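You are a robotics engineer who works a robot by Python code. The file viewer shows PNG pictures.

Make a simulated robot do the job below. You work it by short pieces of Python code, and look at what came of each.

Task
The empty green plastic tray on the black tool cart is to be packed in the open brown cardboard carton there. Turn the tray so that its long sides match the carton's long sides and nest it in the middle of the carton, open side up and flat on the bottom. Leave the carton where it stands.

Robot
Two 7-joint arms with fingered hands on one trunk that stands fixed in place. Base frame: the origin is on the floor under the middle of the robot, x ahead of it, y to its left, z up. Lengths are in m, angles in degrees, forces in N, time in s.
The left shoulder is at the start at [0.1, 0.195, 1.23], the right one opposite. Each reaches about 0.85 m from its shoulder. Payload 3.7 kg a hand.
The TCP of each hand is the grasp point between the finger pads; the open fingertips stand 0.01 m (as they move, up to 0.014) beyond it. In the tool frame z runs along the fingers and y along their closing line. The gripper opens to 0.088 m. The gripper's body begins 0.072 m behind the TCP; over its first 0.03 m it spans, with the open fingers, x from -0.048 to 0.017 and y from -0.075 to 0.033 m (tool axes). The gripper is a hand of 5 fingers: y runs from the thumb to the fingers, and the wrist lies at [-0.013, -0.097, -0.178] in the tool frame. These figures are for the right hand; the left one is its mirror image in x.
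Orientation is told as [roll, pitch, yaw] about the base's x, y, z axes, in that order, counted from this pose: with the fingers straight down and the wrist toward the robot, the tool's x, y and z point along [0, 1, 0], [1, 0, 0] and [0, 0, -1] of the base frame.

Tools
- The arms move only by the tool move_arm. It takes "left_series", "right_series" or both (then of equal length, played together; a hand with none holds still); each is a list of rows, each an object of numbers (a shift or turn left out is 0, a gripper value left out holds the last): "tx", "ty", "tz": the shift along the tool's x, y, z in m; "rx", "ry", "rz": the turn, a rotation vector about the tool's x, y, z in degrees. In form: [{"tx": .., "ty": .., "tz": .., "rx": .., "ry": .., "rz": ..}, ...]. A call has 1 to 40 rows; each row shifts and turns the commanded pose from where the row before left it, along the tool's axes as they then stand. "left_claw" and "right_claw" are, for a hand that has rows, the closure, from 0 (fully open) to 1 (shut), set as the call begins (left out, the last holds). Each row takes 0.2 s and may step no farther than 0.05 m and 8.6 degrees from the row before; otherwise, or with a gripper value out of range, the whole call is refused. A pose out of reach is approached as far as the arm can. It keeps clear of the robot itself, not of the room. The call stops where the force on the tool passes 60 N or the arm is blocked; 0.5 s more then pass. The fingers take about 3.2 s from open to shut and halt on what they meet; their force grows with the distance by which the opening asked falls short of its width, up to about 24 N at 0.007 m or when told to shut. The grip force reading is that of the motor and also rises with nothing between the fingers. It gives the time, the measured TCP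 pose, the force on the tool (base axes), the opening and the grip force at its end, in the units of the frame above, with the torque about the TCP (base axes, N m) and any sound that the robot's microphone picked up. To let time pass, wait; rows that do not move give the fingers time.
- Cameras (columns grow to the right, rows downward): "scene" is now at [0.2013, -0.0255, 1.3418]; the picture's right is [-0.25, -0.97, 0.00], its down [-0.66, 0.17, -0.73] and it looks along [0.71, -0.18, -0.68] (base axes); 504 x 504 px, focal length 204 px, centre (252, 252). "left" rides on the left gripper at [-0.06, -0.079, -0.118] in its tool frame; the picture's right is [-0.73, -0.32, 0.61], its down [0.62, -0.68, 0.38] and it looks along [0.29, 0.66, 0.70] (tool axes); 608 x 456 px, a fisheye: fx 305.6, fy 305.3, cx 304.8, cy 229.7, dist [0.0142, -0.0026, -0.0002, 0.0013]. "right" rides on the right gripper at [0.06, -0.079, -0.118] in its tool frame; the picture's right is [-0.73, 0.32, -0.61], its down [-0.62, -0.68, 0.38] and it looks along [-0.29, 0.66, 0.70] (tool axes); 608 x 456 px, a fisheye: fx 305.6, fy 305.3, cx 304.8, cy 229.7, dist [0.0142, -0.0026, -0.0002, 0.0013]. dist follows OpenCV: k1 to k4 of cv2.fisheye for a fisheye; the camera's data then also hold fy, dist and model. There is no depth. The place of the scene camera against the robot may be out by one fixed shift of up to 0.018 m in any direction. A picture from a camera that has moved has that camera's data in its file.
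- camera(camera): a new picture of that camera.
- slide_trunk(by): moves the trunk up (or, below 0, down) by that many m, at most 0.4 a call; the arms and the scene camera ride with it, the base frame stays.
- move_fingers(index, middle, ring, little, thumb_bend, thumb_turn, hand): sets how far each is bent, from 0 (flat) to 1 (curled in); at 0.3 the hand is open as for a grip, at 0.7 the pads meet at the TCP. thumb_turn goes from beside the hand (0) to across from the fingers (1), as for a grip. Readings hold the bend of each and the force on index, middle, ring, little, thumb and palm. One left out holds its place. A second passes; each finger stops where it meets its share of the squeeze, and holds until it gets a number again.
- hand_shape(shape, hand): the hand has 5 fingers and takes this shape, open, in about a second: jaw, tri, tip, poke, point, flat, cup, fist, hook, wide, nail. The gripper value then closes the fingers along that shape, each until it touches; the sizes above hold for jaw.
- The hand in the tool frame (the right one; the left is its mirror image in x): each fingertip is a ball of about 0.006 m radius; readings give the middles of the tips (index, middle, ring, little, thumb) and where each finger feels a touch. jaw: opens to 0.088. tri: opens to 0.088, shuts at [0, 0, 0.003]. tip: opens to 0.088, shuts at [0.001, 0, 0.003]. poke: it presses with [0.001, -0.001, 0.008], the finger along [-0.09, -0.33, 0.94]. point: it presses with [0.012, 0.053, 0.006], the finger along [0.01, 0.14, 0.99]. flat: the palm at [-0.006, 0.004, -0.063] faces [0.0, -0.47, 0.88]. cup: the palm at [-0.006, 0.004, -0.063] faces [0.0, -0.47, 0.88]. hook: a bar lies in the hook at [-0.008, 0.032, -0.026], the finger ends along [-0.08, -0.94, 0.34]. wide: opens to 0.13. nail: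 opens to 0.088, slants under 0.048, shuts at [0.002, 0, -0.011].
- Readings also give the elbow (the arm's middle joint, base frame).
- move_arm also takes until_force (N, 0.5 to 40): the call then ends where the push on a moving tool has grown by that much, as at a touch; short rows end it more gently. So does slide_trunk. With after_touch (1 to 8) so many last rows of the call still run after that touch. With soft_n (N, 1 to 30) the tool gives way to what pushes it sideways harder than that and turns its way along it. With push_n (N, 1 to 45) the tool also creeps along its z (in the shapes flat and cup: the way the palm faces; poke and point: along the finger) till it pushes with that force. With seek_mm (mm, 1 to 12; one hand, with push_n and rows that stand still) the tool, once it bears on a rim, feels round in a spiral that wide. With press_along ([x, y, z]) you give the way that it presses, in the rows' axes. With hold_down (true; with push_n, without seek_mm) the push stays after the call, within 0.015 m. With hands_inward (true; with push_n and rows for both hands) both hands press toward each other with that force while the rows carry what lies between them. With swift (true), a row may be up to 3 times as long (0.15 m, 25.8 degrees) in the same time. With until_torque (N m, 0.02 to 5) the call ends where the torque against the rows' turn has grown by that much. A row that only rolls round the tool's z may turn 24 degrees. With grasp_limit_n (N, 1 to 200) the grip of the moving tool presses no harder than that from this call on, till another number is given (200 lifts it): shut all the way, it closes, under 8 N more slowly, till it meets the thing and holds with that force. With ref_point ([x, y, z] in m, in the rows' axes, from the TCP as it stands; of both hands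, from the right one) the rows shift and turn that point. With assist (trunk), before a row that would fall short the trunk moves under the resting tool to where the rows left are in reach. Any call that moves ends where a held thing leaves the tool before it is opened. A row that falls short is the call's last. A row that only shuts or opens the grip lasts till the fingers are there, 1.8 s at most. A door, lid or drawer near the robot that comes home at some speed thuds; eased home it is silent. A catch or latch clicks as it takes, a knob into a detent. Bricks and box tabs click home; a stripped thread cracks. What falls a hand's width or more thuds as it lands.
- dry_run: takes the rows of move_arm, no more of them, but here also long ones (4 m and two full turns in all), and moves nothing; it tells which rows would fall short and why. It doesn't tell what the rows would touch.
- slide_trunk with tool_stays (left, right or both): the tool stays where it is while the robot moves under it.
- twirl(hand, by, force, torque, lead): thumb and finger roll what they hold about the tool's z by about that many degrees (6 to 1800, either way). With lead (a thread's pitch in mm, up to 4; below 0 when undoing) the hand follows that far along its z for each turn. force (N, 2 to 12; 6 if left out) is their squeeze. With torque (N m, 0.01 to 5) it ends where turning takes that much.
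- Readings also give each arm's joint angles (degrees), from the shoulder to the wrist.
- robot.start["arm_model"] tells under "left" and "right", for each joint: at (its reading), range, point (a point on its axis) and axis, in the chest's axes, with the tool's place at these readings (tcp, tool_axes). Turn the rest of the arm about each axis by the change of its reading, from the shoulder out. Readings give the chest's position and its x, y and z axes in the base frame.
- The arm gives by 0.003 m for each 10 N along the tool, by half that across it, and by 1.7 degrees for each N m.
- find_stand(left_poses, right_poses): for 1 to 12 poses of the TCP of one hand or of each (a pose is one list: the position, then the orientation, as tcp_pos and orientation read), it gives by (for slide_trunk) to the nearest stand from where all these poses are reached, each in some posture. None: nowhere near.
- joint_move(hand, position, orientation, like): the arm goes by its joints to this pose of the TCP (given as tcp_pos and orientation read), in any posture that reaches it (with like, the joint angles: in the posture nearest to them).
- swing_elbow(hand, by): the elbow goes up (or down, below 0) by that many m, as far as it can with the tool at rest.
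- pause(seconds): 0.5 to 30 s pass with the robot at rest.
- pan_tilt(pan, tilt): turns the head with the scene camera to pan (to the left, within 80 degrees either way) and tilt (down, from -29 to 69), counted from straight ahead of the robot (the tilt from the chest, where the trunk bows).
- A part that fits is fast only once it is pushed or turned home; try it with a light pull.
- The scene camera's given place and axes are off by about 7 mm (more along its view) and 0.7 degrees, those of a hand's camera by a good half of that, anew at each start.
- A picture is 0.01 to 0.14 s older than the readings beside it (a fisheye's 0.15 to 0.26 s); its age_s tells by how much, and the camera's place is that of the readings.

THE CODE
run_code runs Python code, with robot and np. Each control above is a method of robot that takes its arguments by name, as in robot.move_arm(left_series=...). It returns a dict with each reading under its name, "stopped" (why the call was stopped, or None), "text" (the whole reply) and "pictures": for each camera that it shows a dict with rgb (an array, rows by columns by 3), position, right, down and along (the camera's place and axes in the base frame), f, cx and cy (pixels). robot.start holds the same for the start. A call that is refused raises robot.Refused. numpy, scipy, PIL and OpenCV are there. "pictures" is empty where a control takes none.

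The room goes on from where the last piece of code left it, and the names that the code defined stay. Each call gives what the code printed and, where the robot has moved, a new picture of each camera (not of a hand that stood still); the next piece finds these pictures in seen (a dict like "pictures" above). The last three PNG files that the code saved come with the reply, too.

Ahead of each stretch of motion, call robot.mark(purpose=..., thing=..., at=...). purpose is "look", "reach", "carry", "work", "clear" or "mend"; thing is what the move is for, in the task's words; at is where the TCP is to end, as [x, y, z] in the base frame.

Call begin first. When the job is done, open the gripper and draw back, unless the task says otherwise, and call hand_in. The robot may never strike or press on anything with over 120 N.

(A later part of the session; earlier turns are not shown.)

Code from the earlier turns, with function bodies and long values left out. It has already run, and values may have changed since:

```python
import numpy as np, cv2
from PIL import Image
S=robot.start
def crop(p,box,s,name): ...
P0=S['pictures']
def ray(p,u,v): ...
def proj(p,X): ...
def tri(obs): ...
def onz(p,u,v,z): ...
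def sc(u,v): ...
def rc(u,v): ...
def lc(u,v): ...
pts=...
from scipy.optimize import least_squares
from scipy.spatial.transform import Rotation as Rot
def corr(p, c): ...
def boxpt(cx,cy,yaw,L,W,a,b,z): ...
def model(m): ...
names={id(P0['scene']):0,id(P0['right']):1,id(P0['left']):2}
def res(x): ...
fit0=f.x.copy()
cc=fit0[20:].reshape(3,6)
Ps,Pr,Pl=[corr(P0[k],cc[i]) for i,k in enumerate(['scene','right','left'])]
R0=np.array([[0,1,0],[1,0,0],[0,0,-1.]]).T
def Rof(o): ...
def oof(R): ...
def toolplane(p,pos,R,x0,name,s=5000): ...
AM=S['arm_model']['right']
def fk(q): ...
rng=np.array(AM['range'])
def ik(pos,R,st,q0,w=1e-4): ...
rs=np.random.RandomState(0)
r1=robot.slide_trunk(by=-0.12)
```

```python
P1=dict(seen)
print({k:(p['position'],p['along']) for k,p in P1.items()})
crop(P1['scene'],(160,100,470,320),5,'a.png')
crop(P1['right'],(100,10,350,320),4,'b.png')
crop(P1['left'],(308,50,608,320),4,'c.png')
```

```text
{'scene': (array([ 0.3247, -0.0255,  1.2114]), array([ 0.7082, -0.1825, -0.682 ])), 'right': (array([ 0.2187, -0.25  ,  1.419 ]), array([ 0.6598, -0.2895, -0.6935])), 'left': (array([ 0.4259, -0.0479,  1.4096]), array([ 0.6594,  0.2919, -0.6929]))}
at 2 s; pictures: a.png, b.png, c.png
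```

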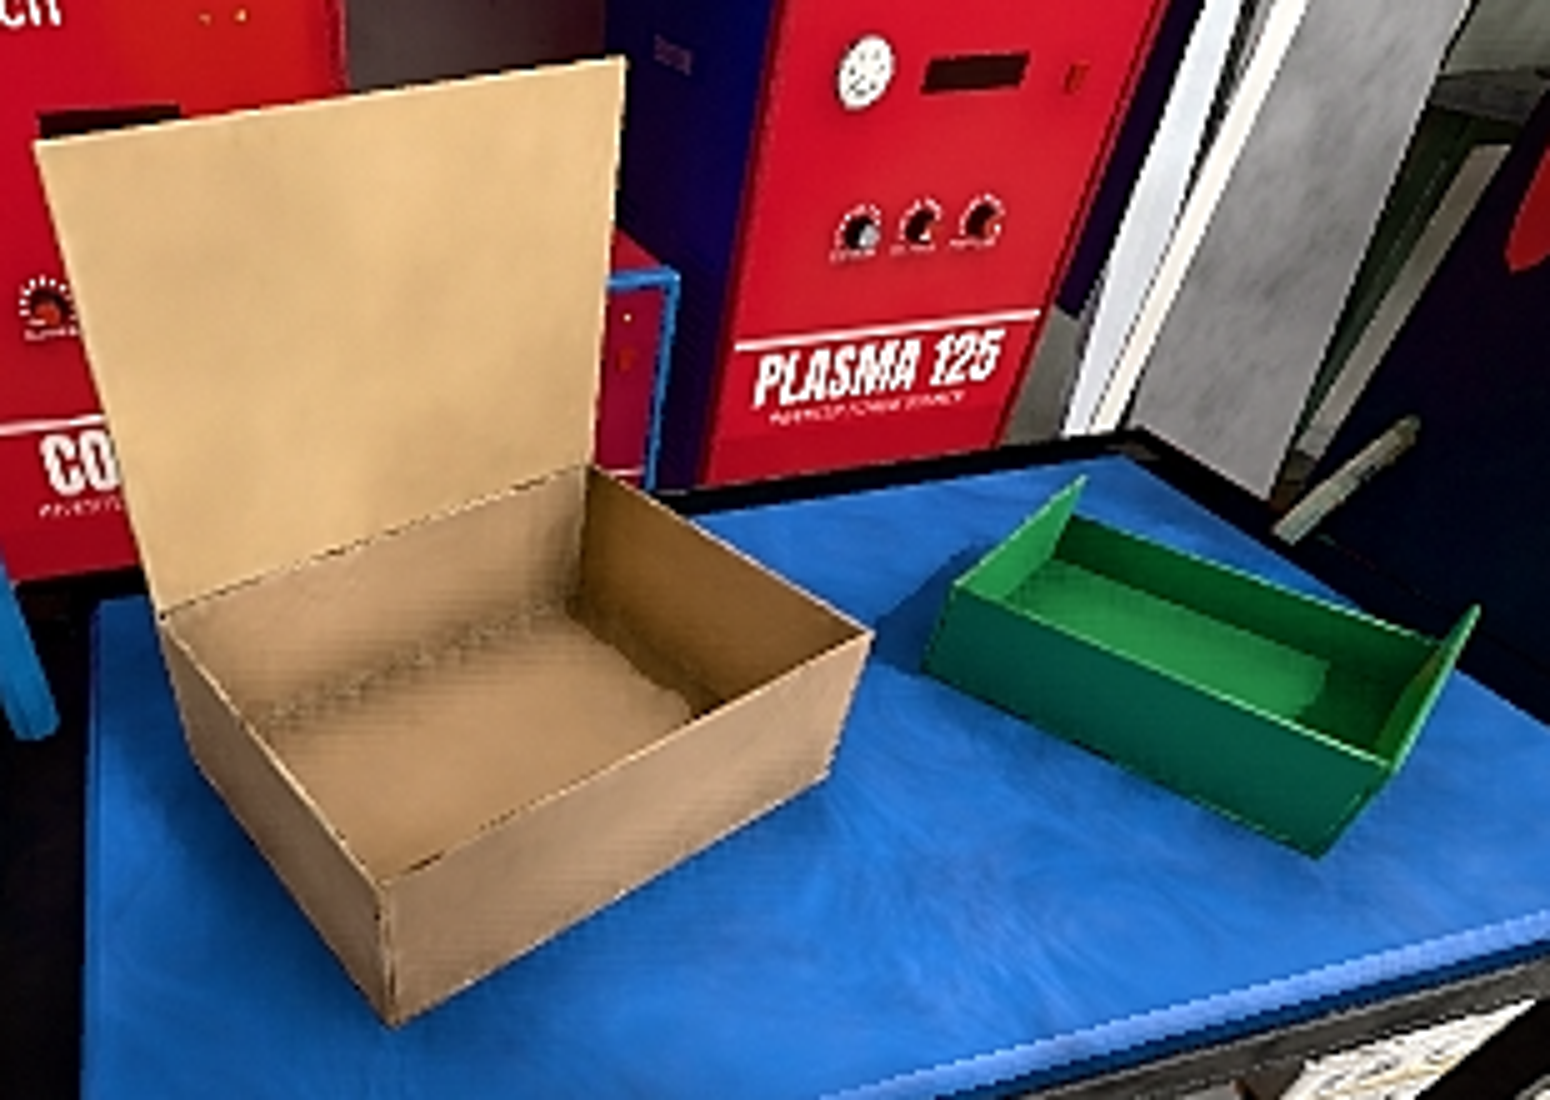

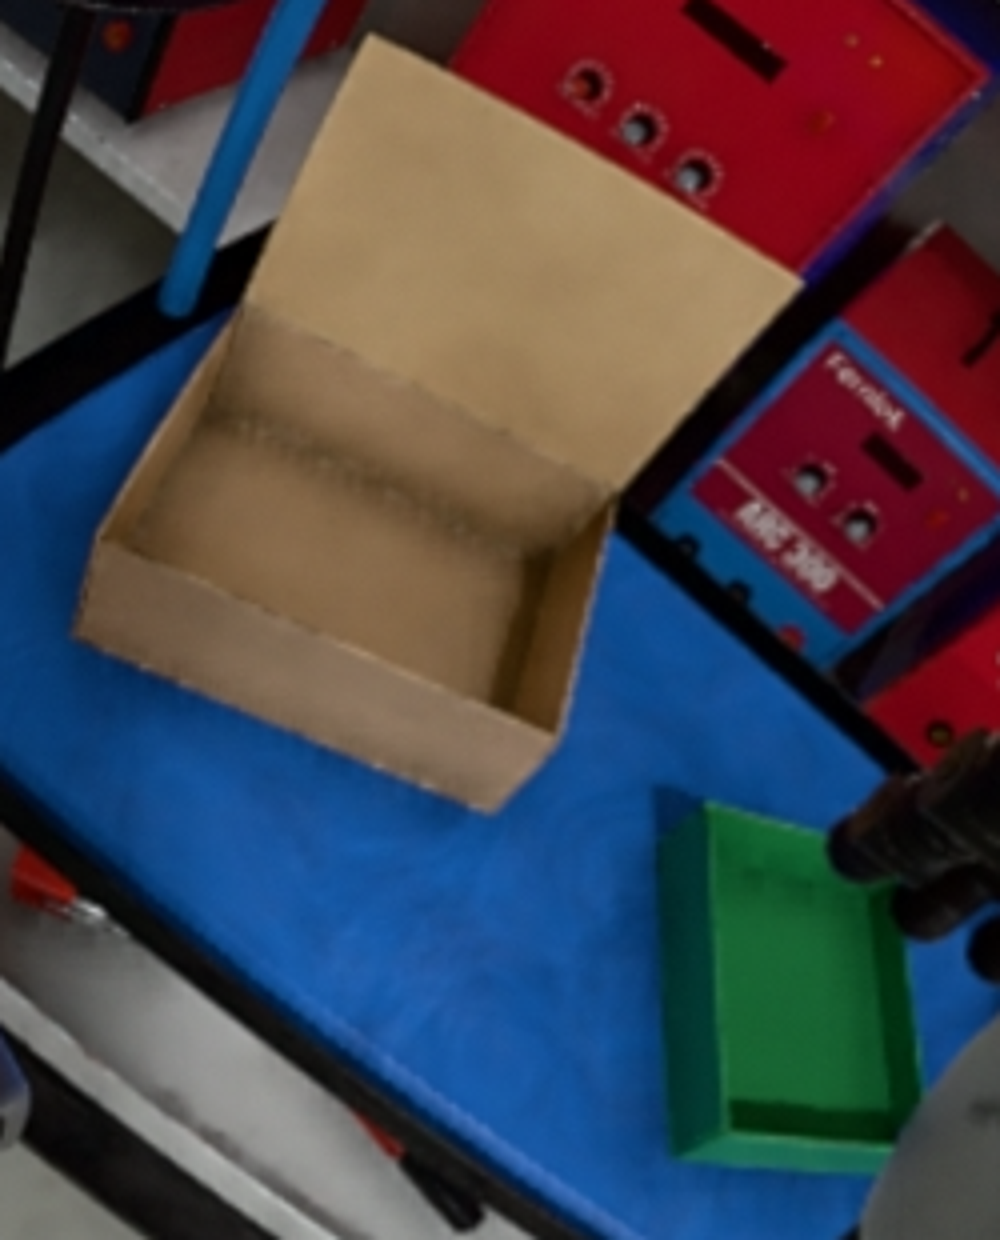

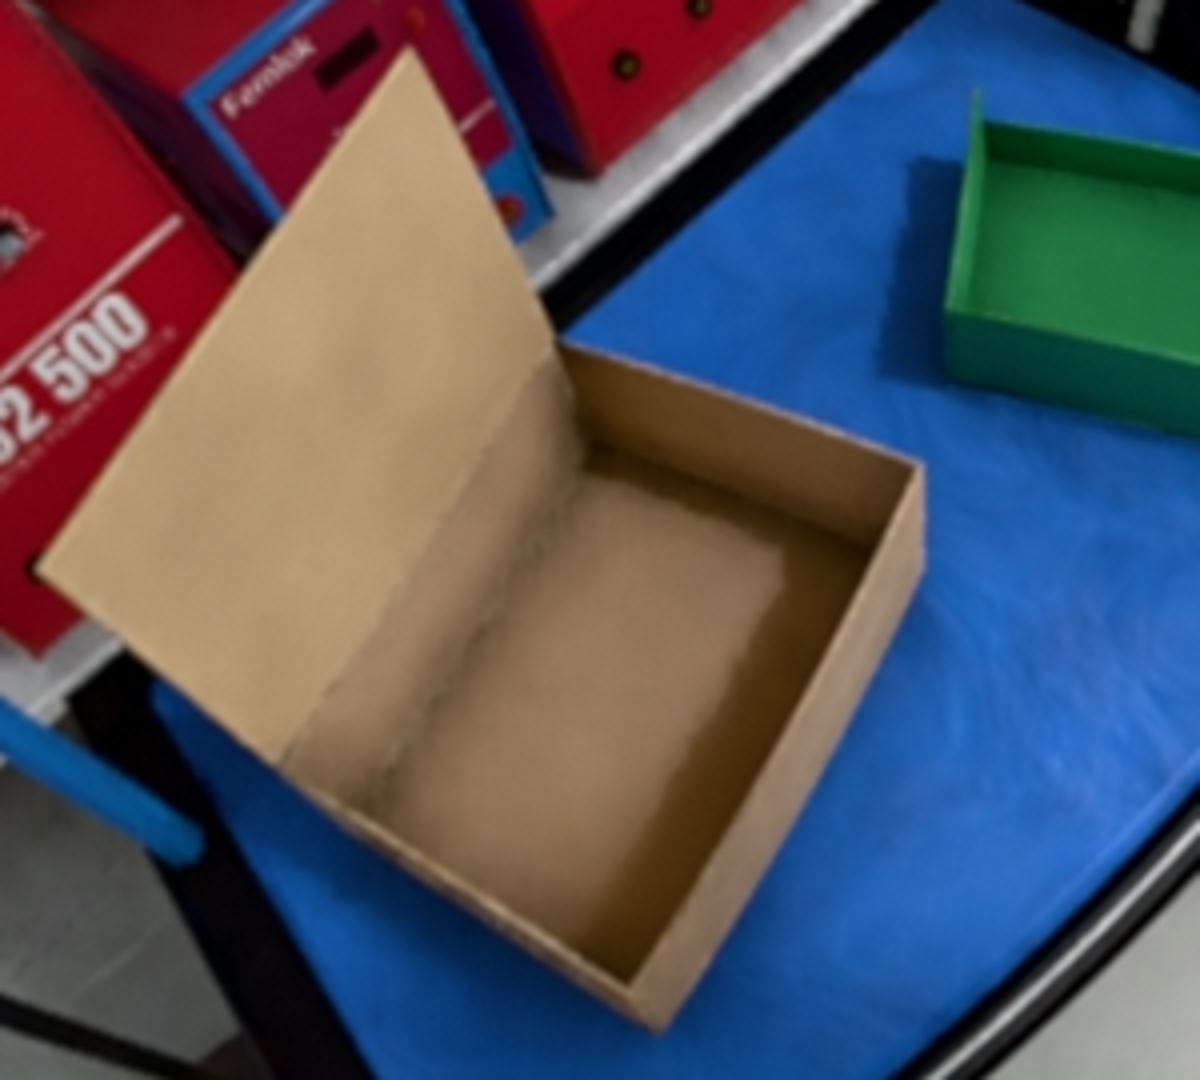

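```python
def mk(p,box,s):return lambda u,v:(p,box[0]+u/s-.5,box[1]+v/s-.5)
s1=mk(P1['scene'],(160,100),5);r1c=mk(P1['right'],(100,10),4);l1=mk(P1['left'],(308,50),4)
for i,k in enumerate(['scene','right','left']):names[id(P1[k])]=i
pts['c_FLtop']=[sc(303,670),rc(106,501),lc(541,930)]
pts['c_BLtop']=[sc(147,478),rc(232,274)]
new={'c_FLtop':[s1(384,886),r1c(96,540),l1(632,1003)],
'c_FRtop':[s1(875,632),r1c(559,741),l1(923,462)],
'c_BLtop':[s1(160,618),r1c(243,303),l1(276,766)],
'c_BRtop':[s1(593,463),r1c(616,498),l1(556,340)],
'c_FLbot':[s1(394,1029),r1c(74,638),l1(661,1036)],
'c_FRbot':[s1(829,777),r1c(495,815),l1(924,566)],
'c_BLbot':[s1(196,766)],
'lidL':[s1(36,143),r1c(369,33),l1(35,570)],
'lidR':[s1(625,56),r1c(804,285),l1(409,45)],
't_A top':[s1(952,585),r1c(706,801),l1(947,310)],
't_A bot':[s1(921,668),r1c(658,845),l1(945,380)],
't_B top':[s1(1086,476),l1(977,88)],
't_C top':[s1(1481,605)],
't_D top':[s1(1394,771),r1c(724,1135)],
't_D bot':[s1(1320,860),r1c(675,1160)],
't_Blow':[s1(1071,512),l1(981,119)]}
for k,v in new.items():pts[k]=pts.get(k,[])+v
def refit():
    f=least_squares(res,fit0,loss='soft_l1')
    cov=np.linalg.inv(f.jac.T@f.jac)
    print(f.x[:20].round(4),np.degrees(f.x[[3,9]]));print(np.sqrt(np.diag(cov))[:20].round(4));print(f.x[20:].reshape(3,6).round(4));print(np.abs(f.fun).max(),f.fun.std())
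    return f.x
fit1=refit()
M=model(fit1[:20]);G=(M['t_A top']+M['t_B top'])/2;print('far wall top',G)
for seed in [[110,55,-50,80,90,-60,-45],[110,55,-70,80,110,-50,-45],[110,55,-70,80,-70,50,135],[80,45,-30,80,60,-80,-45]]:
    q=np.array(seed,float);print(seed)
    for pos,o in [([0.742,-0.447,1.0],[0,0,30]),([0.742,-0.447,.88],[0,0,30]),([0.70,-0.25,1.02],[0,0,70]),([0.653,-0.036,1.02],[0,0,110]),([0.653,-0.036,.88],[0,0,110]),([0.653,-0.036,.88],[0,-15,110])]:
        q,e,el=ik(pos,Rof(o),r1,q);print(q.round(0),round(e,4),el.round(3))
```

```text
[ 0.8487  0.6773 -0.1331  1.9245  0.255   0.1938  0.0874  0.6492 -0.4989
  0.5207  0.1951  0.1647  0.0565  0.0318  0.7284  0.0216  1.1238  0.8154
 -0.2191  1.1242] [110.26783051  29.83515541]
[0.0044 0.0042 0.0042 0.0042 0.0014 0.0013 0.0011 0.0044 0.0048 0.0048
 0.0013 0.0014 0.001  0.0017 0.0043 0.0043 0.0039 0.0046 0.0043 0.0039]
[[-0.0037  0.0101 -0.0006 -0.0036 -0.0065  0.0047]
 [ 0.0006 -0.0042 -0.0016 -0.0094 -0.0015 -0.0036]
 [ 0.0049  0.0003  0.0003  0.0013  0.0145  0.0018]]
3.6906653953629416 1.043943537148231
far wall top [ 0.73386393 -0.45037613  0.90517141]
[110, 55, -50, 80, 90, -60, -45]
[108.  63. -55.  68.  93. -77. -28.] 0.0 [ 0.372 -0.48   1.083]
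[ 94.  64. -56.  69.  95. -62. -33.] 0.0 [ 0.357 -0.483  1.043]
[109.  54. -55.  85. 104. -85. -38.] 0.0 [ 0.414 -0.449  1.077]
[112.  28. -60.  85. 110. -92. -50.] 0.0 [ 0.504 -0.328  1.073]
[ 99.  30. -65.  87. 102. -82. -58.] 0.0 [ 0.483 -0.338  1.005]
[ 92.  31. -58.  82. 112. -80. -67.] 0.0 [ 0.469 -0.346  0.978]
[110, 55, -70, 80, 110, -50, -45]
[119.  65. -74.  68. 101. -71. -29.] 0.0 [ 0.364 -0.486  1.11 ]
[106.  66. -77.  69. 104. -56. -34.] 0.0 [ 0.357 -0.488  1.071]
[120.  57. -73.  85. 112. -78. -41.] 0.0 [ 0.405 -0.458  1.111]
[120.  31. -73.  85. 118. -85. -53.] 0.0 [ 0.499 -0.342  1.111]
[107.  32. -78.  87. 110. -74. -61.] 0.0 [ 0.489 -0.349  1.043]
[100.  34. -72.  82. 121. -73. -71.] 0.0 [ 0.475 -0.359  1.013]
[110, 55, -70, 80, -70, 50, 135]
[119.  65. -74.  68. -79.  71. 151.] 0.0 [ 0.364 -0.486  1.11 ]
[106.  66. -77.  69. -76.  56. 146.] 0.0 [ 0.357 -0.488  1.071]
[120.  57. -73.  85. -68.  78. 139.] 0.0 [ 0.405 -0.458  1.111]
[120.  31. -73.  85. -62.  85. 127.] 0.0 [ 0.499 -0.342  1.111]
[107.  32. -78.  87. -70.  74. 119.] 0.0 [ 0.489 -0.349  1.044]
[100.  34. -72.  82. -59.  73. 109.] 0.0 [ 0.475 -0.359  1.013]
[80, 45, -30, 80, 60, -80, -45]
[ 92.  51. -19.  68.  71. -92. -31.] 0.0 [ 0.401 -0.449  1.027]
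[ 76.  51. -16.  69.  72. -79. -35.] 0.0 [ 0.373 -0.448  0.973]
[  93.   41.  -24.   85.   86. -104.  -37.] 0.0 [ 0.442 -0.403  1.008]
[  99.   17.  -35.   85.   92. -110.  -47.] 0.0 [ 0.508 -0.274  1.008]
[  84.   20.  -40.   87.   84. -100.  -58.] 0.0 [ 0.47  -0.291  0.935]
[ 80.  20. -33.  82.  93. -97. -64.] 0.0 [ 0.456 -0.293  0.916]
at 2 s; pictures: none, as the robot has not moved
```

```python
from scipy.spatial.transform import Slerp
def rows_from(poses,p0,Rs):
    rows=[];p=np.array(p0,float);R=Rs
    for pn,Rn in poses:
        t=R.T@(np.array(pn)-p);rv=Rot.from_matrix(R.T@Rn).as_rotvec(degrees=True)
        rows.append(dict(tx=float(t[0]),ty=float(t[1]),tz=float(t[2]),rx=float(rv[0]),ry=float(rv[1]),rz=float(rv[2])));p=np.array(pn);R=Rn
    return rows
def line(p0,Ra,p1,Rb,n,ease=True):
    sl=Slerp([0,1],Rot.from_matrix([Ra,Rb]));out=[]
    for i in range(1,n+1):
        s=i/n
        if ease:s=0.5-0.5*np.cos(np.pi*s)
        out.append((np.array(p0)+(np.array(p1)-p0)*s,sl(min(s,1)).as_matrix()))
    return out
p=np.array(r1['right_tcp_pos']);R=Rof(r1['right_orientation'])
pre=np.array([0.732,-0.447,0.99]);Rg=Rof([0,0,30])
print(robot.dry_run(right_series=rows_from(line(p,R,pre,Rg,20),p,R))['text'])
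C=np.array(r1['chest axes']).T;c=np.array(r1['chest position'])
qa=np.array(r1['right_joint angles'])
for qb in ([119,65,-74,68,101,-71,-29],[119,65,-74,68,-79,71,151],[108,63,-55,68,93,-77,-28]):
    print(qb)
    for s in np.linspace(0,1,11):
        t,Rq,P=fk(qa+(np.array(qb)-qa)*s);print((C@t+c).round(2),(C@P[3]+c).round(2),(C@P[5]+c).round(2),(C@Rq[:,2]).round(2))
```

```text
right hand would fall short: row 12, 13, 14, 15, 16, 17, 18, 19 (row 12: joint 7 at its end (1 is at the shoulder); short by 0.012 m and 2.0 degrees; another posture of the arm reaches the last pose; with assist the robot looks for a place from which the rows are in reach)
right fingertips at the last pose, as now bent (base frame): [[0.775, -0.417, 0.985], [0.783, -0.429, 0.984], [0.79, -0.441, 0.987], [0.795, -0.453, 1.003], [0.692, -0.472, 0.987]]
[119, 65, -74, 68, 101, -71, -29]
[ 0.3  -0.31  1.3 ] [ 0.13 -0.5   1.23] [ 0.2  -0.32  1.48] [ 0.  0. -1.]
[ 0.32 -0.26  1.33] [ 0.14 -0.51  1.21] [ 0.24 -0.38  1.47] [-0.08  0.55 -0.83]
[ 0.33 -0.25  1.4 ] [ 0.15 -0.52  1.18] [ 0.28 -0.44  1.46] [-0.23  0.91 -0.34]
[ 0.36 -0.3   1.49] [ 0.17 -0.52  1.16] [ 0.32 -0.49  1.43] [-0.33  0.89  0.31]
[ 0.42 -0.39  1.54] [ 0.2  -0.53  1.14] [ 0.38 -0.53  1.39] [-0.24  0.5   0.83]
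[ 0.52 -0.5   1.53] [ 0.22 -0.53  1.12] [ 0.43 -0.55  1.35] [ 0.04 -0.06  1.  ]
[ 0.63 -0.58  1.45] [ 0.25 -0.53  1.11] [ 0.49 -0.56  1.31] [ 0.42 -0.52  0.74]
[ 0.73 -0.61  1.33] [ 0.28 -0.52  1.1 ] [ 0.54 -0.55  1.27] [ 0.69 -0.7   0.2 ]
[ 0.78 -0.58  1.19] [ 0.31 -0.51  1.1 ] [ 0.59 -0.54  1.24] [ 0.71 -0.58 -0.41]
[ 0.78 -0.51  1.07] [ 0.34 -0.5   1.1 ] [ 0.63 -0.52  1.2 ] [ 0.44 -0.29 -0.85]
[ 0.74 -0.44  1.  ] [ 0.37 -0.49  1.11] [ 0.67 -0.5   1.18] [-0.01 -0.01 -1.  ]
[119, 65, -74, 68, -79, 71, 151]
[ 0.3  -0.31  1.3 ] [ 0.13 -0.5   1.23] [ 0.2  -0.32  1.48] [ 0.  0. -1.]
[ 0.34 -0.33  1.31] [ 0.14 -0.51  1.21] [ 0.24 -0.38  1.47] [ 0.08  0.48 -0.87]
[ 0.4  -0.36  1.32] [ 0.15 -0.52  1.18] [ 0.28 -0.44  1.46] [ 0.27  0.78 -0.57]
[ 0.46 -0.39  1.31] [ 0.17 -0.52  1.16] [ 0.32 -0.49  1.43] [ 0.53  0.81 -0.25]
[ 0.52 -0.43  1.28] [ 0.2  -0.53  1.14] [ 0.38 -0.53  1.39] [ 0.77  0.63 -0.07]
[ 0.58 -0.47  1.24] [ 0.22 -0.53  1.12] [ 0.43 -0.55  1.35] [ 0.93  0.34 -0.11]
[ 0.63 -0.48  1.19] [ 0.25 -0.53  1.11] [ 0.49 -0.56  1.31] [ 0.95  0.07 -0.32]
[ 0.66 -0.49  1.13] [ 0.28 -0.52  1.1 ] [ 0.54 -0.55  1.27] [ 0.8  -0.11 -0.59]
[ 0.69 -0.48  1.08] [ 0.31 -0.51  1.1 ] [ 0.59 -0.54  1.24] [ 0.53 -0.17 -0.83]
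[ 0.72 -0.46  1.03] [ 0.34 -0.5   1.1 ] [ 0.63 -0.52  1.2 ] [ 0.23 -0.13 -0.96]
[ 0.74 -0.44  1.  ] [ 0.37 -0.49  1.11] [ 0.67 -0.5   1.18] [-0.01 -0.01 -1.  ]
[108, 63, -55, 68, 93, -77, -28]
[ 0.3  -0.31  1.3 ] [ 0.13 -0.5   1.23] [ 0.2  -0.32  1.48] [ 0.  0. -1.]
[ 0.32 -0.26  1.34] [ 0.14 -0.51  1.21] [ 0.23 -0.38  1.47] [-0.05  0.55 -0.83]
[ 0.33 -0.25  1.41] [ 0.16 -0.52  1.18] [ 0.27 -0.44  1.46] [-0.2   0.91 -0.35]
[ 0.35 -0.3   1.5 ] [ 0.18 -0.52  1.16] [ 0.32 -0.49  1.43] [-0.31  0.9   0.29]
[ 0.41 -0.39  1.55] [ 0.2  -0.53  1.14] [ 0.36 -0.52  1.4 ] [-0.26  0.51  0.82]
[ 0.5  -0.51  1.55] [ 0.23 -0.53  1.12] [ 0.42 -0.55  1.36] [-0.01 -0.07  1.  ]
[ 0.61 -0.6   1.47] [ 0.26 -0.52  1.11] [ 0.47 -0.56  1.32] [ 0.35 -0.56  0.75]
[ 0.71 -0.63  1.34] [ 0.28 -0.52  1.1 ] [ 0.52 -0.56  1.28] [ 0.63 -0.75  0.21]
[ 0.77 -0.6   1.2 ] [ 0.31 -0.51  1.09] [ 0.58 -0.55  1.25] [ 0.68 -0.62 -0.4 ]
[ 0.78 -0.53  1.08] [ 0.34 -0.5   1.08] [ 0.62 -0.53  1.21] [ 0.44 -0.3  -0.85]
[ 0.74 -0.45  1.  ] [ 0.37 -0.48  1.08] [ 0.66 -0.51  1.18] [-0.    0.01 -1.  ]
at 2 s; pictures: scene
```

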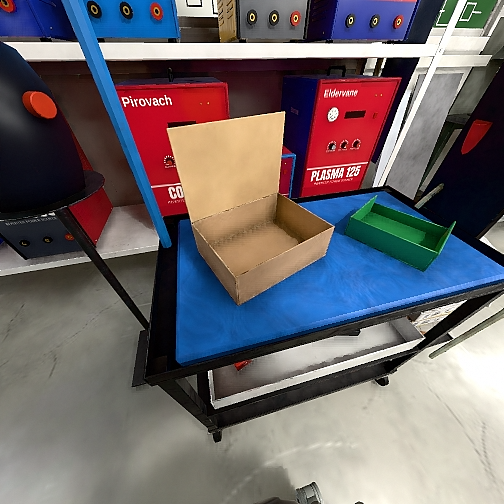

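```python
robot.mark(purpose="reach",thing="green plastic tray",at=[0.732,-0.447,0.885])
r2=robot.joint_move(hand="right",position=[0.730,-0.448,0.985],orientation=[0,0,30],like=[119,65,-74,68,-79,71,151])
print(r2['text'])
```

```text
clock: 8.2
left_tcp_pos: [0.5065, 0.0117, 1.2891]
left_orientation: [0.0, 0.1, 0.1]
left_ft_force: [0.2, 0.8, 0.5]
left_wrist_torque: [-0.03, -0.02, 0.01]
left_grip_width: 0.0874
left_finger_force: 0.0
left_shape: jaw
left_bend: [0.3, 0.3, 0.3, 0.3, 0.3, 0.97]
left_finger forces: [0.0, 0.1, 0.1, 0.0, 0.1, 0.0]
left_fingertips: [[-0.0054, 0.0494, 0.0023], [0.0089, 0.0504, 0.0031], [0.023, 0.0504, -0.0001], [0.0358, 0.0484, -0.0163], [0.0001, -0.0498, 0.0016]]
left_joint angles: [160.9, 21.7, -64.7, 101.1, 98.5, -115.3, 82.0]
left_elbow: [0.437, 0.2935, 1.3154]
right_tcp_pos: [0.7291, -0.4473, 0.9849]
right_orientation: [0.1, -0.1, 30.0]
right_ft_force: [-0.2, -0.7, -0.3]
right_wrist_torque: [-0.01, 0.0, 0.02]
right_grip_width: 0.0875
right_finger_force: 0.1
right_shape: jaw
right_bend: [0.3, 0.3, 0.3, 0.3, 0.3, 0.97]
right_finger forces: [0.0, 0.0, 0.0, 0.0, 0.0, 0.1]
right_fingertips: [[0.0046, 0.0495, 0.0015], [-0.0095, 0.0504, 0.0034], [-0.023, 0.0506, 0.0001], [-0.0363, 0.0483, -0.0162], [0.0004, -0.0499, 0.0005]]
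right_joint angles: [115.3, 68.3, -70.8, 72.5, -79.4, 69.7, 152.0]
right_elbow: [0.3492, -0.4933, 1.0984]
trunk travel left (down, up): [-0.129, 0.286]
chest position: [0.1834, 0.0009, 1.1131]
chest axes: [[0.8582, 0.0, -0.5134], [0.0, 1.0, 0.0], [0.5134, 0.0, 0.8582]]
head pan, tilt: [-14.5, 43.1]
at 8 s; pictures: scene, right
```

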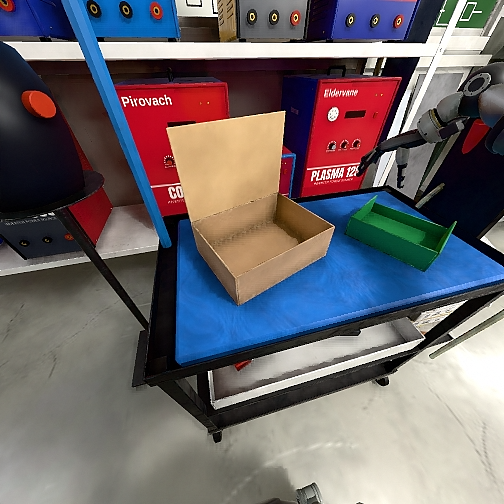

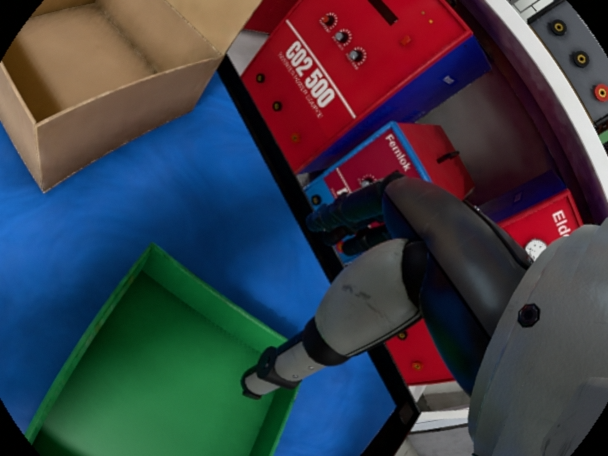

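```python
P2=dict(seen)
P2['left']=robot.camera(camera='left')['pictures']['left']
crop(P2['right'],(0,0,300,220),5,'a.png')
crop(P2['right'],(10,220,330,456),5,'b.png')
crop(P2['scene'],(330,70,504,280),6,'c.png')
```

```text
at 8 s; pictures: a.png, b.png, c.png
```

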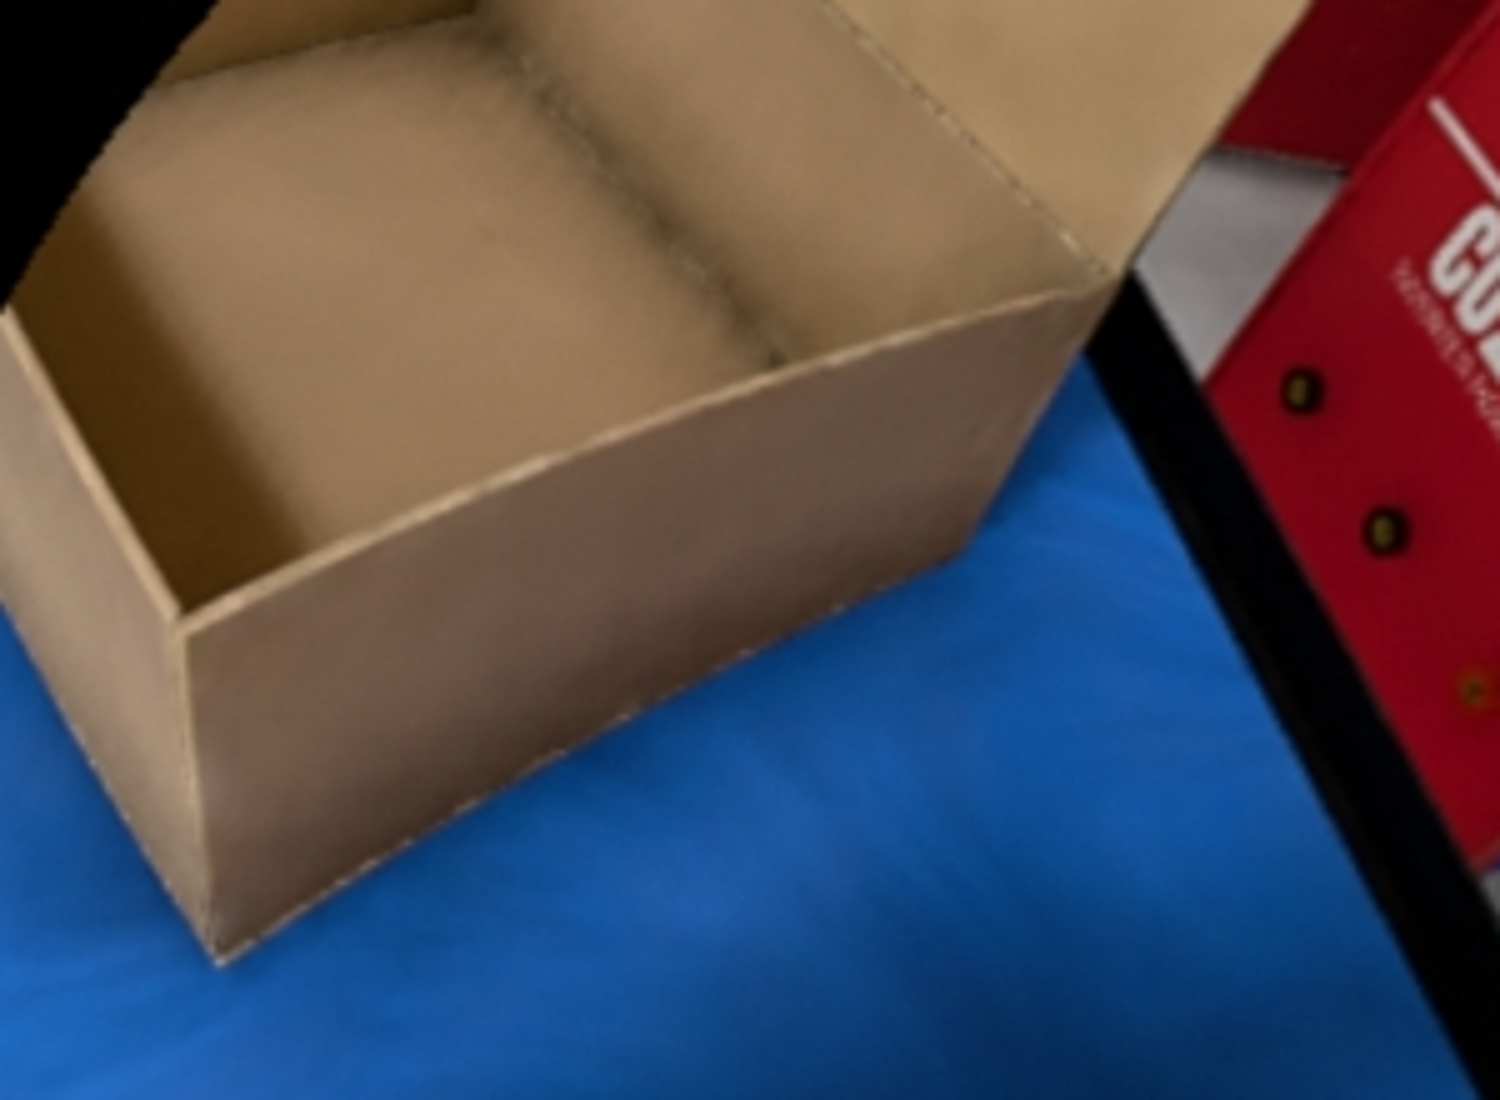

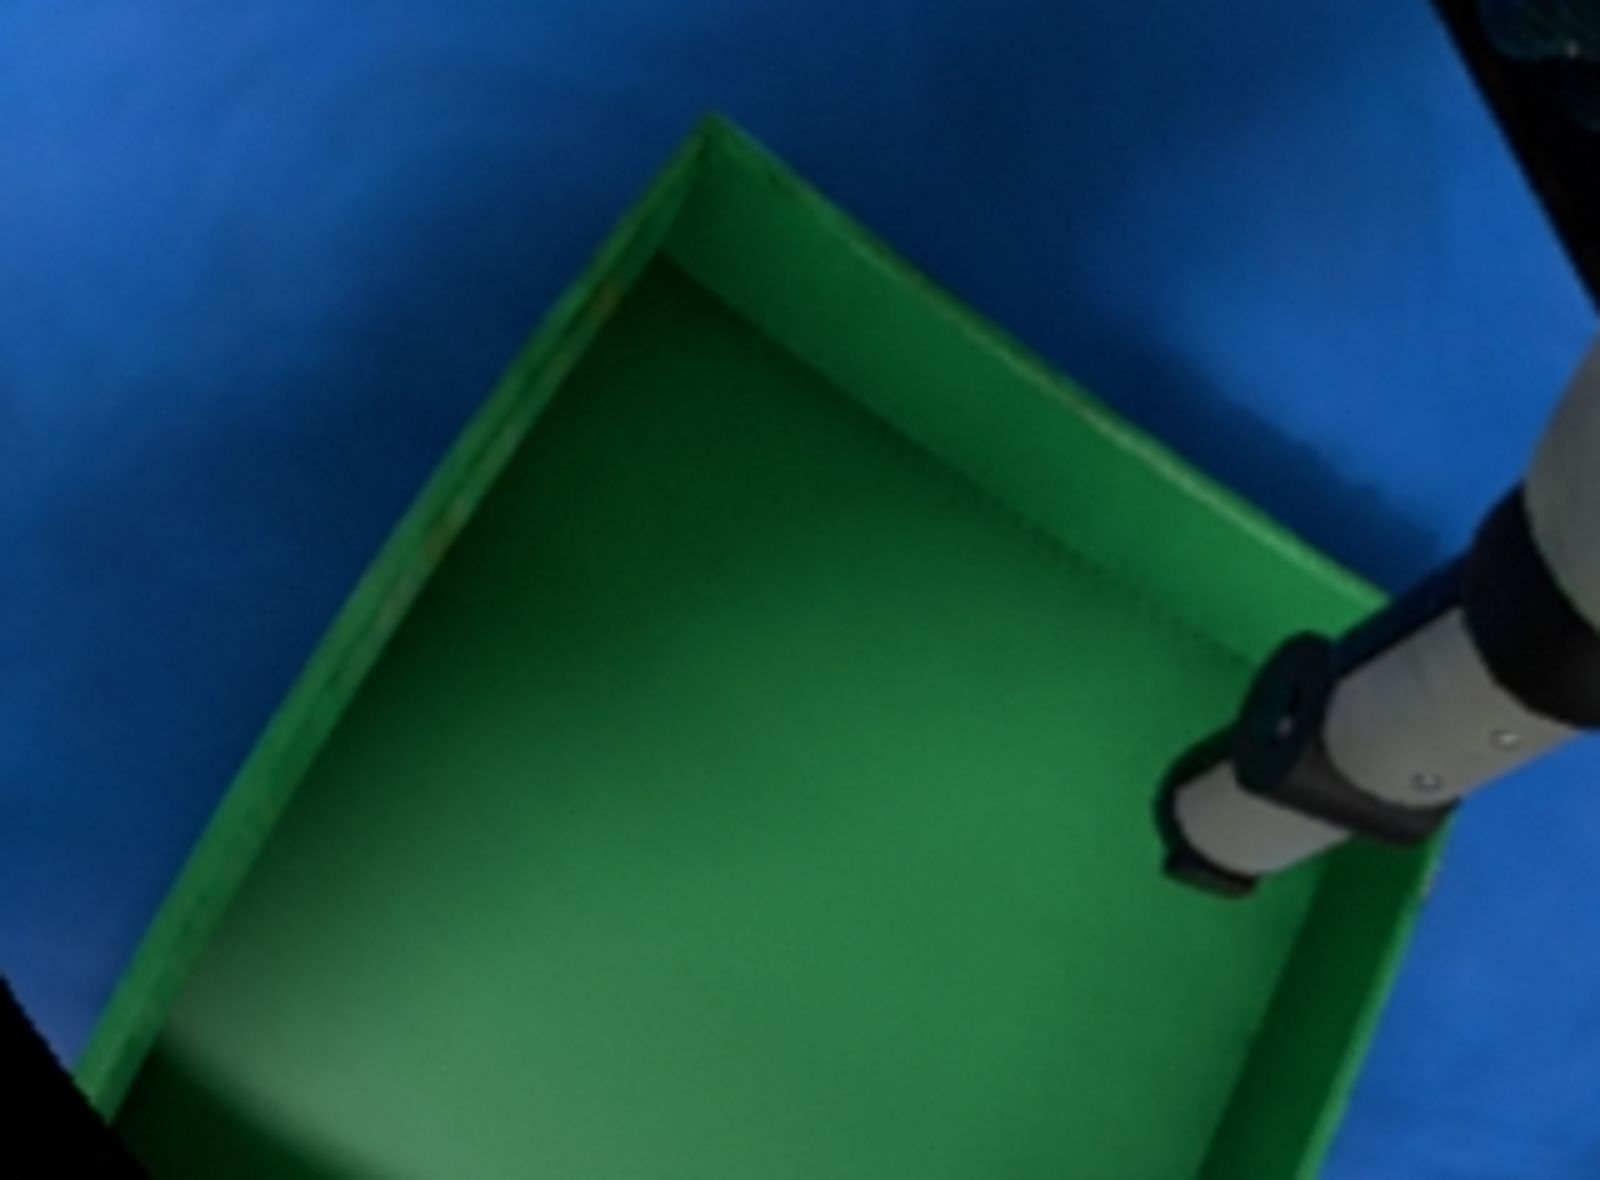

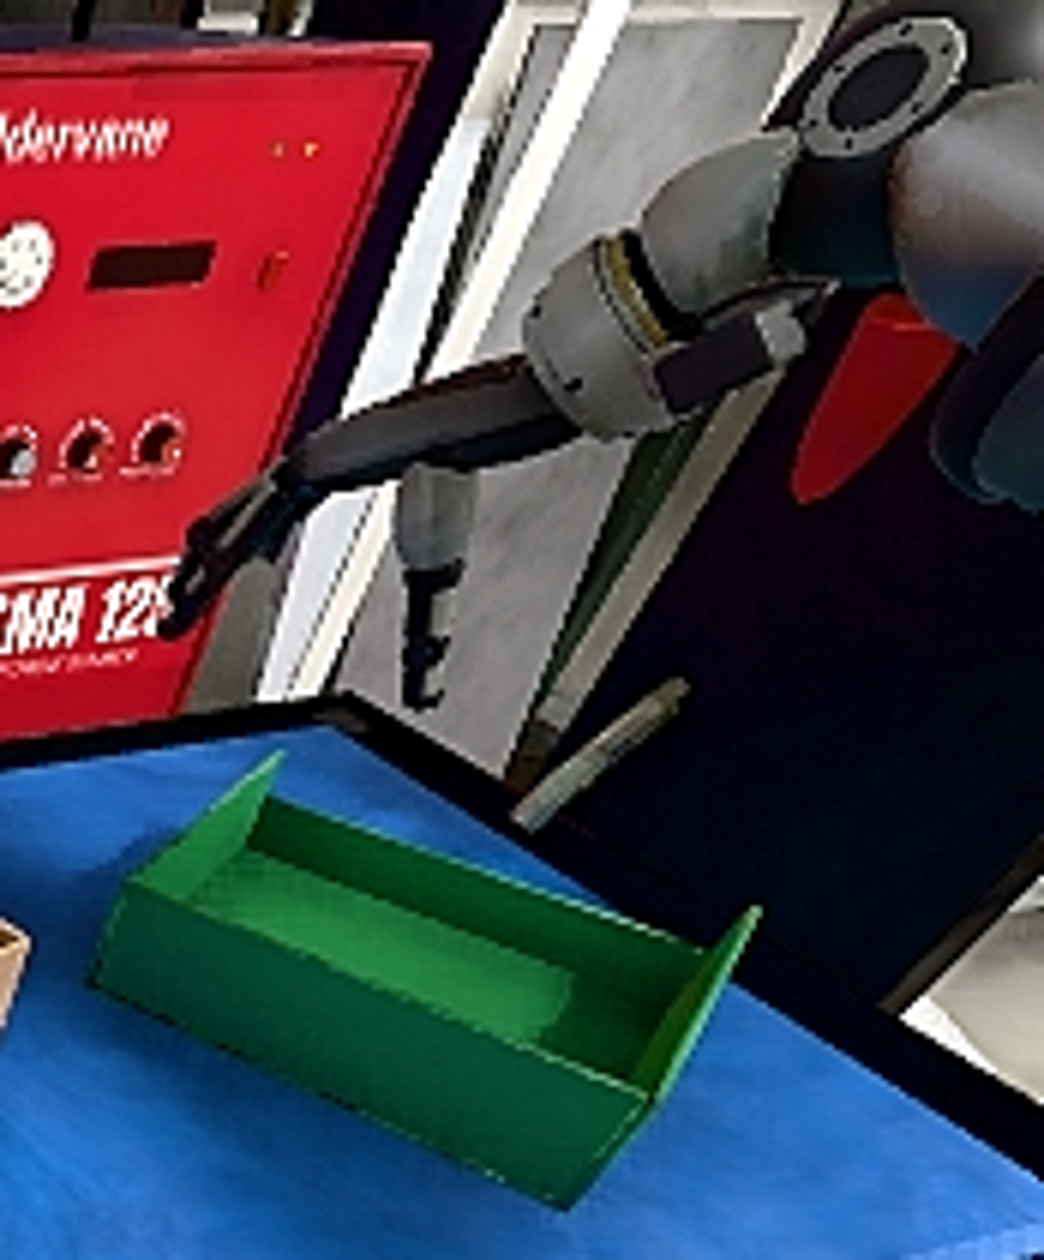

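```python
for i,k in enumerate(['scene','right','left']):names[id(P2[k])]=i
a2=mk(P2['right'],(0,0),5);b2=mk(P2['right'],(10,220),5)
new={'c_FRtop':[a2(181,638)],'c_FRbot':[a2(221,967)],'c_BRtop':[a2(1125,280)],'c_BRbot':[a2(964,552)],'t_A top':[b2(711,108)]}
for k,v in new.items():pts[k]=pts.get(k,[])+v
fit2=refit();cc=fit2[20:].reshape(3,6);M=model(fit2[:20])
G=(M['t_A top']+M['t_B top'])/2;print('far wall top',G)
CI={'scene':0,'right':1,'left':2}
def cam(P,k):return corr(P[k],cc[CI[k]])
def overlay(p,edges,box,s,name,gamma=1):
    im=np.array(Image.fromarray(p['rgb']).crop(box).resize(((box[2]-box[0])*s,(box[3]-box[1])*s),Image.BICUBIC))
    im=(255*(im/255.)**gamma).astype(np.uint8)
    for A,B in edges:
        uv=proj(p,np.linspace(A,B,25));uv=(uv+.5-box[:2])*s
        for u in uv:cv2.circle(im,(int(round(u[0])),int(round(u[1]))),1,(255,0,255),-1)
    Image.fromarray(im).save(name)
E=lambda l:[(M[a],M[b]) for a,b in l]
cE=E([('c_FLtop','c_FRtop'),('c_FRtop','c_BRtop'),('c_BRtop','c_BLtop'),('c_BLtop','c_FLtop'),('c_FLbot','c_FRbot'),('c_FRbot','c_BRbot'),('c_FRtop','c_FRbot'),('c_FLtop','c_FLbot')])
tE=E([('t_A top','t_B top'),('t_A top','t_D top'),('t_D top','t_C top'),('t_Blow','t_Clow'),('t_A bot','t_B bot'),('t_A bot','t_D bot'),('t_B bot','t_C bot')])
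overlay(cam(P2,'right'),cE+tE,(0,0,400,456),3,'a.png')
pr=cam(P2,'right')
for u,v in [(711,108),(1000,335),(1388,598),(75,1080),(400,530)]:print(onz(pr,*b2(u,v)[1:],G[2]))
```

```text
[ 0.8481  0.6853 -0.128   1.9243  0.2571  0.1967  0.0868  0.6553 -0.4938
  0.5207  0.196   0.1649  0.0579  0.0332  0.7351  0.0274  1.1249  0.8222
 -0.2144  1.1254] [110.25682385  29.83154766]
[0.0032 0.0021 0.0025 0.0033 0.0008 0.001  0.0007 0.0026 0.0032 0.0044
 0.001  0.0012 0.001  0.0016 0.0027 0.0024 0.0031 0.0029 0.0027 0.0031]
[[-0.0097  0.0078  0.0008 -0.0019 -0.0082  0.005 ]
 [-0.0011 -0.0081 -0.0006 -0.0052 -0.0006 -0.001 ]
 [ 0.0001 -0.0004  0.0021  0.0024  0.0088  0.0019]]
4.17468670899359 1.1325276117557213
far wall top [ 0.74035537 -0.44500177  0.90594601]
[ 0.69962579 -0.37245038  0.90594601]
[ 0.72513525 -0.41739225  0.90594601]
[ 0.76229264 -0.4807971   0.90594601]
[ 0.56757321 -0.44957252  0.90594601]
[ 0.63789523 -0.40841126  0.90594601]
at 8 s; pictures: a.png
```

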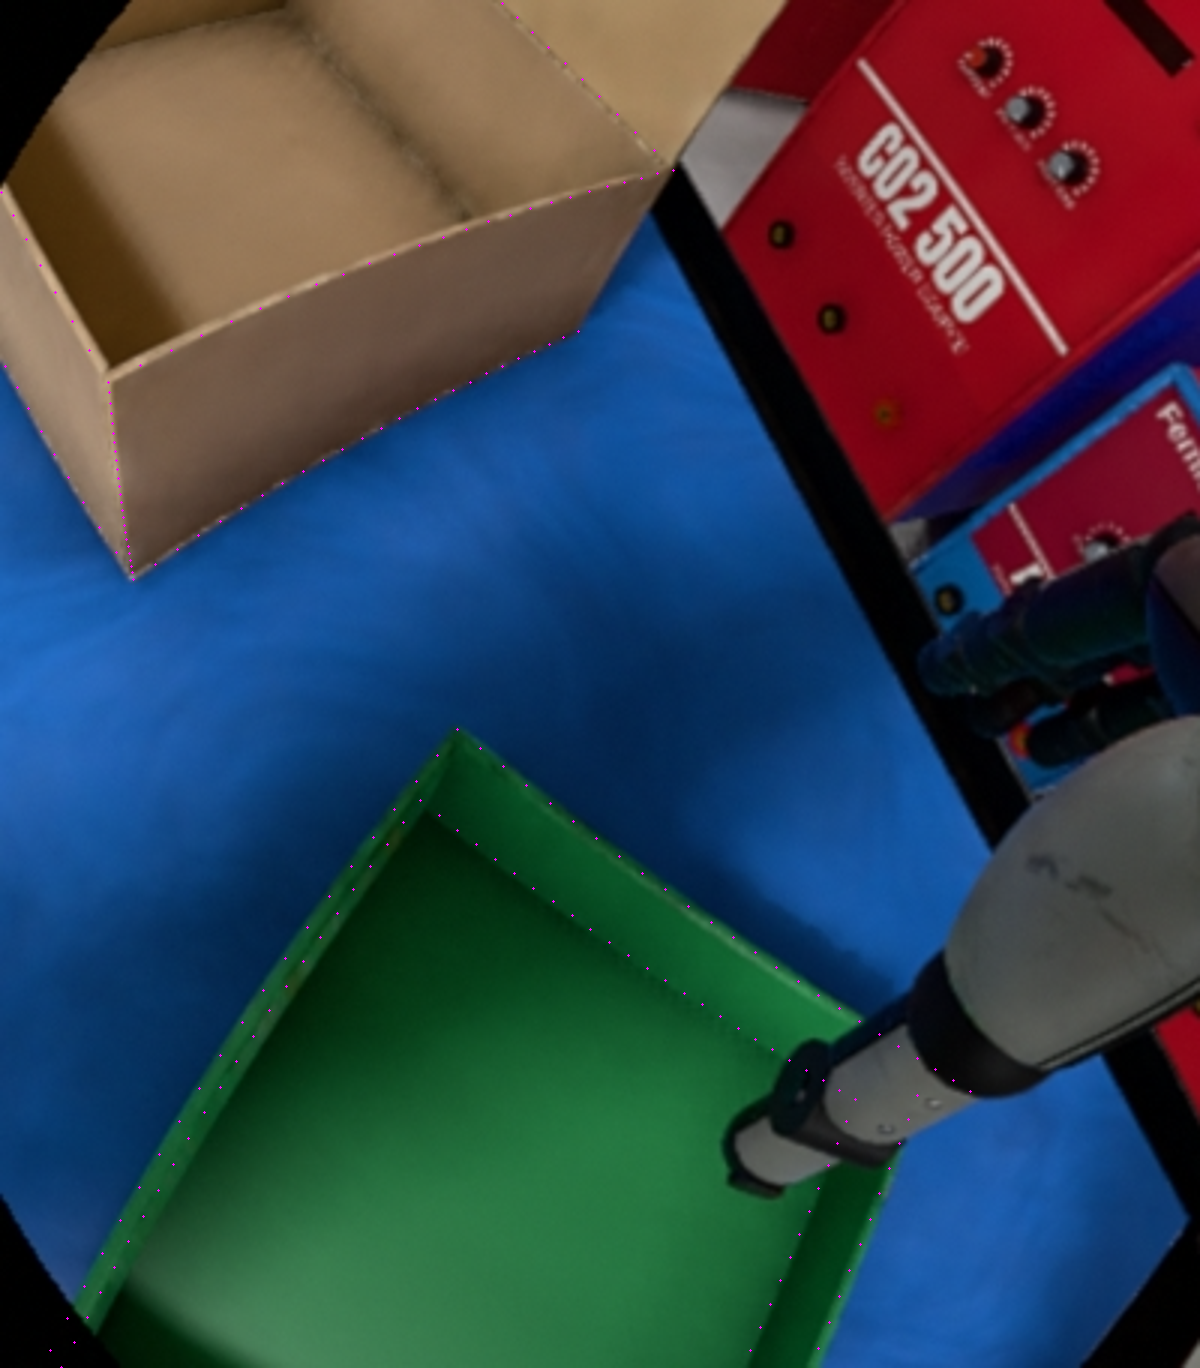

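```python
def tipsw(r,h='right'):return np.array(r[h+'_fingertips'])@Rof(r[h+'_orientation']).T+np.array(r[h+'_tcp_pos'])
def showtips(P,r,k,box,s,name,h='right'):
    im=np.array(Image.fromarray(P[k]['rgb']).crop(box).resize(((box[2]-box[0])*s,(box[3]-box[1])*s),Image.BICUBIC));im=(255*(im/255.)**.6).astype(np.uint8)
    for p,col in ((P[k],(255,255,0)),(cam(P,k),(255,0,255))):
        T=tipsw(r,h)
        for X,u in zip(T,proj(p,T)):
            rad=p['f']*0.006/np.linalg.norm(X-p['position'])*s;u=(u+.5-box[:2])*s
            cv2.circle(im,(int(u[0]),int(u[1])),int(rad),col,1)
    Image.fromarray(im).save(name)
showtips(P1,r1,'right',(220,180,400,420),5,'a.png')
showtips(P2,r2,'scene',(340,120,440,210),10,'b.png')
showtips(P1,r1,'left',(210,180,390,420),5,'c.png','left')
```

```text
at 8 s; pictures: a.png, b.png, c.png
```

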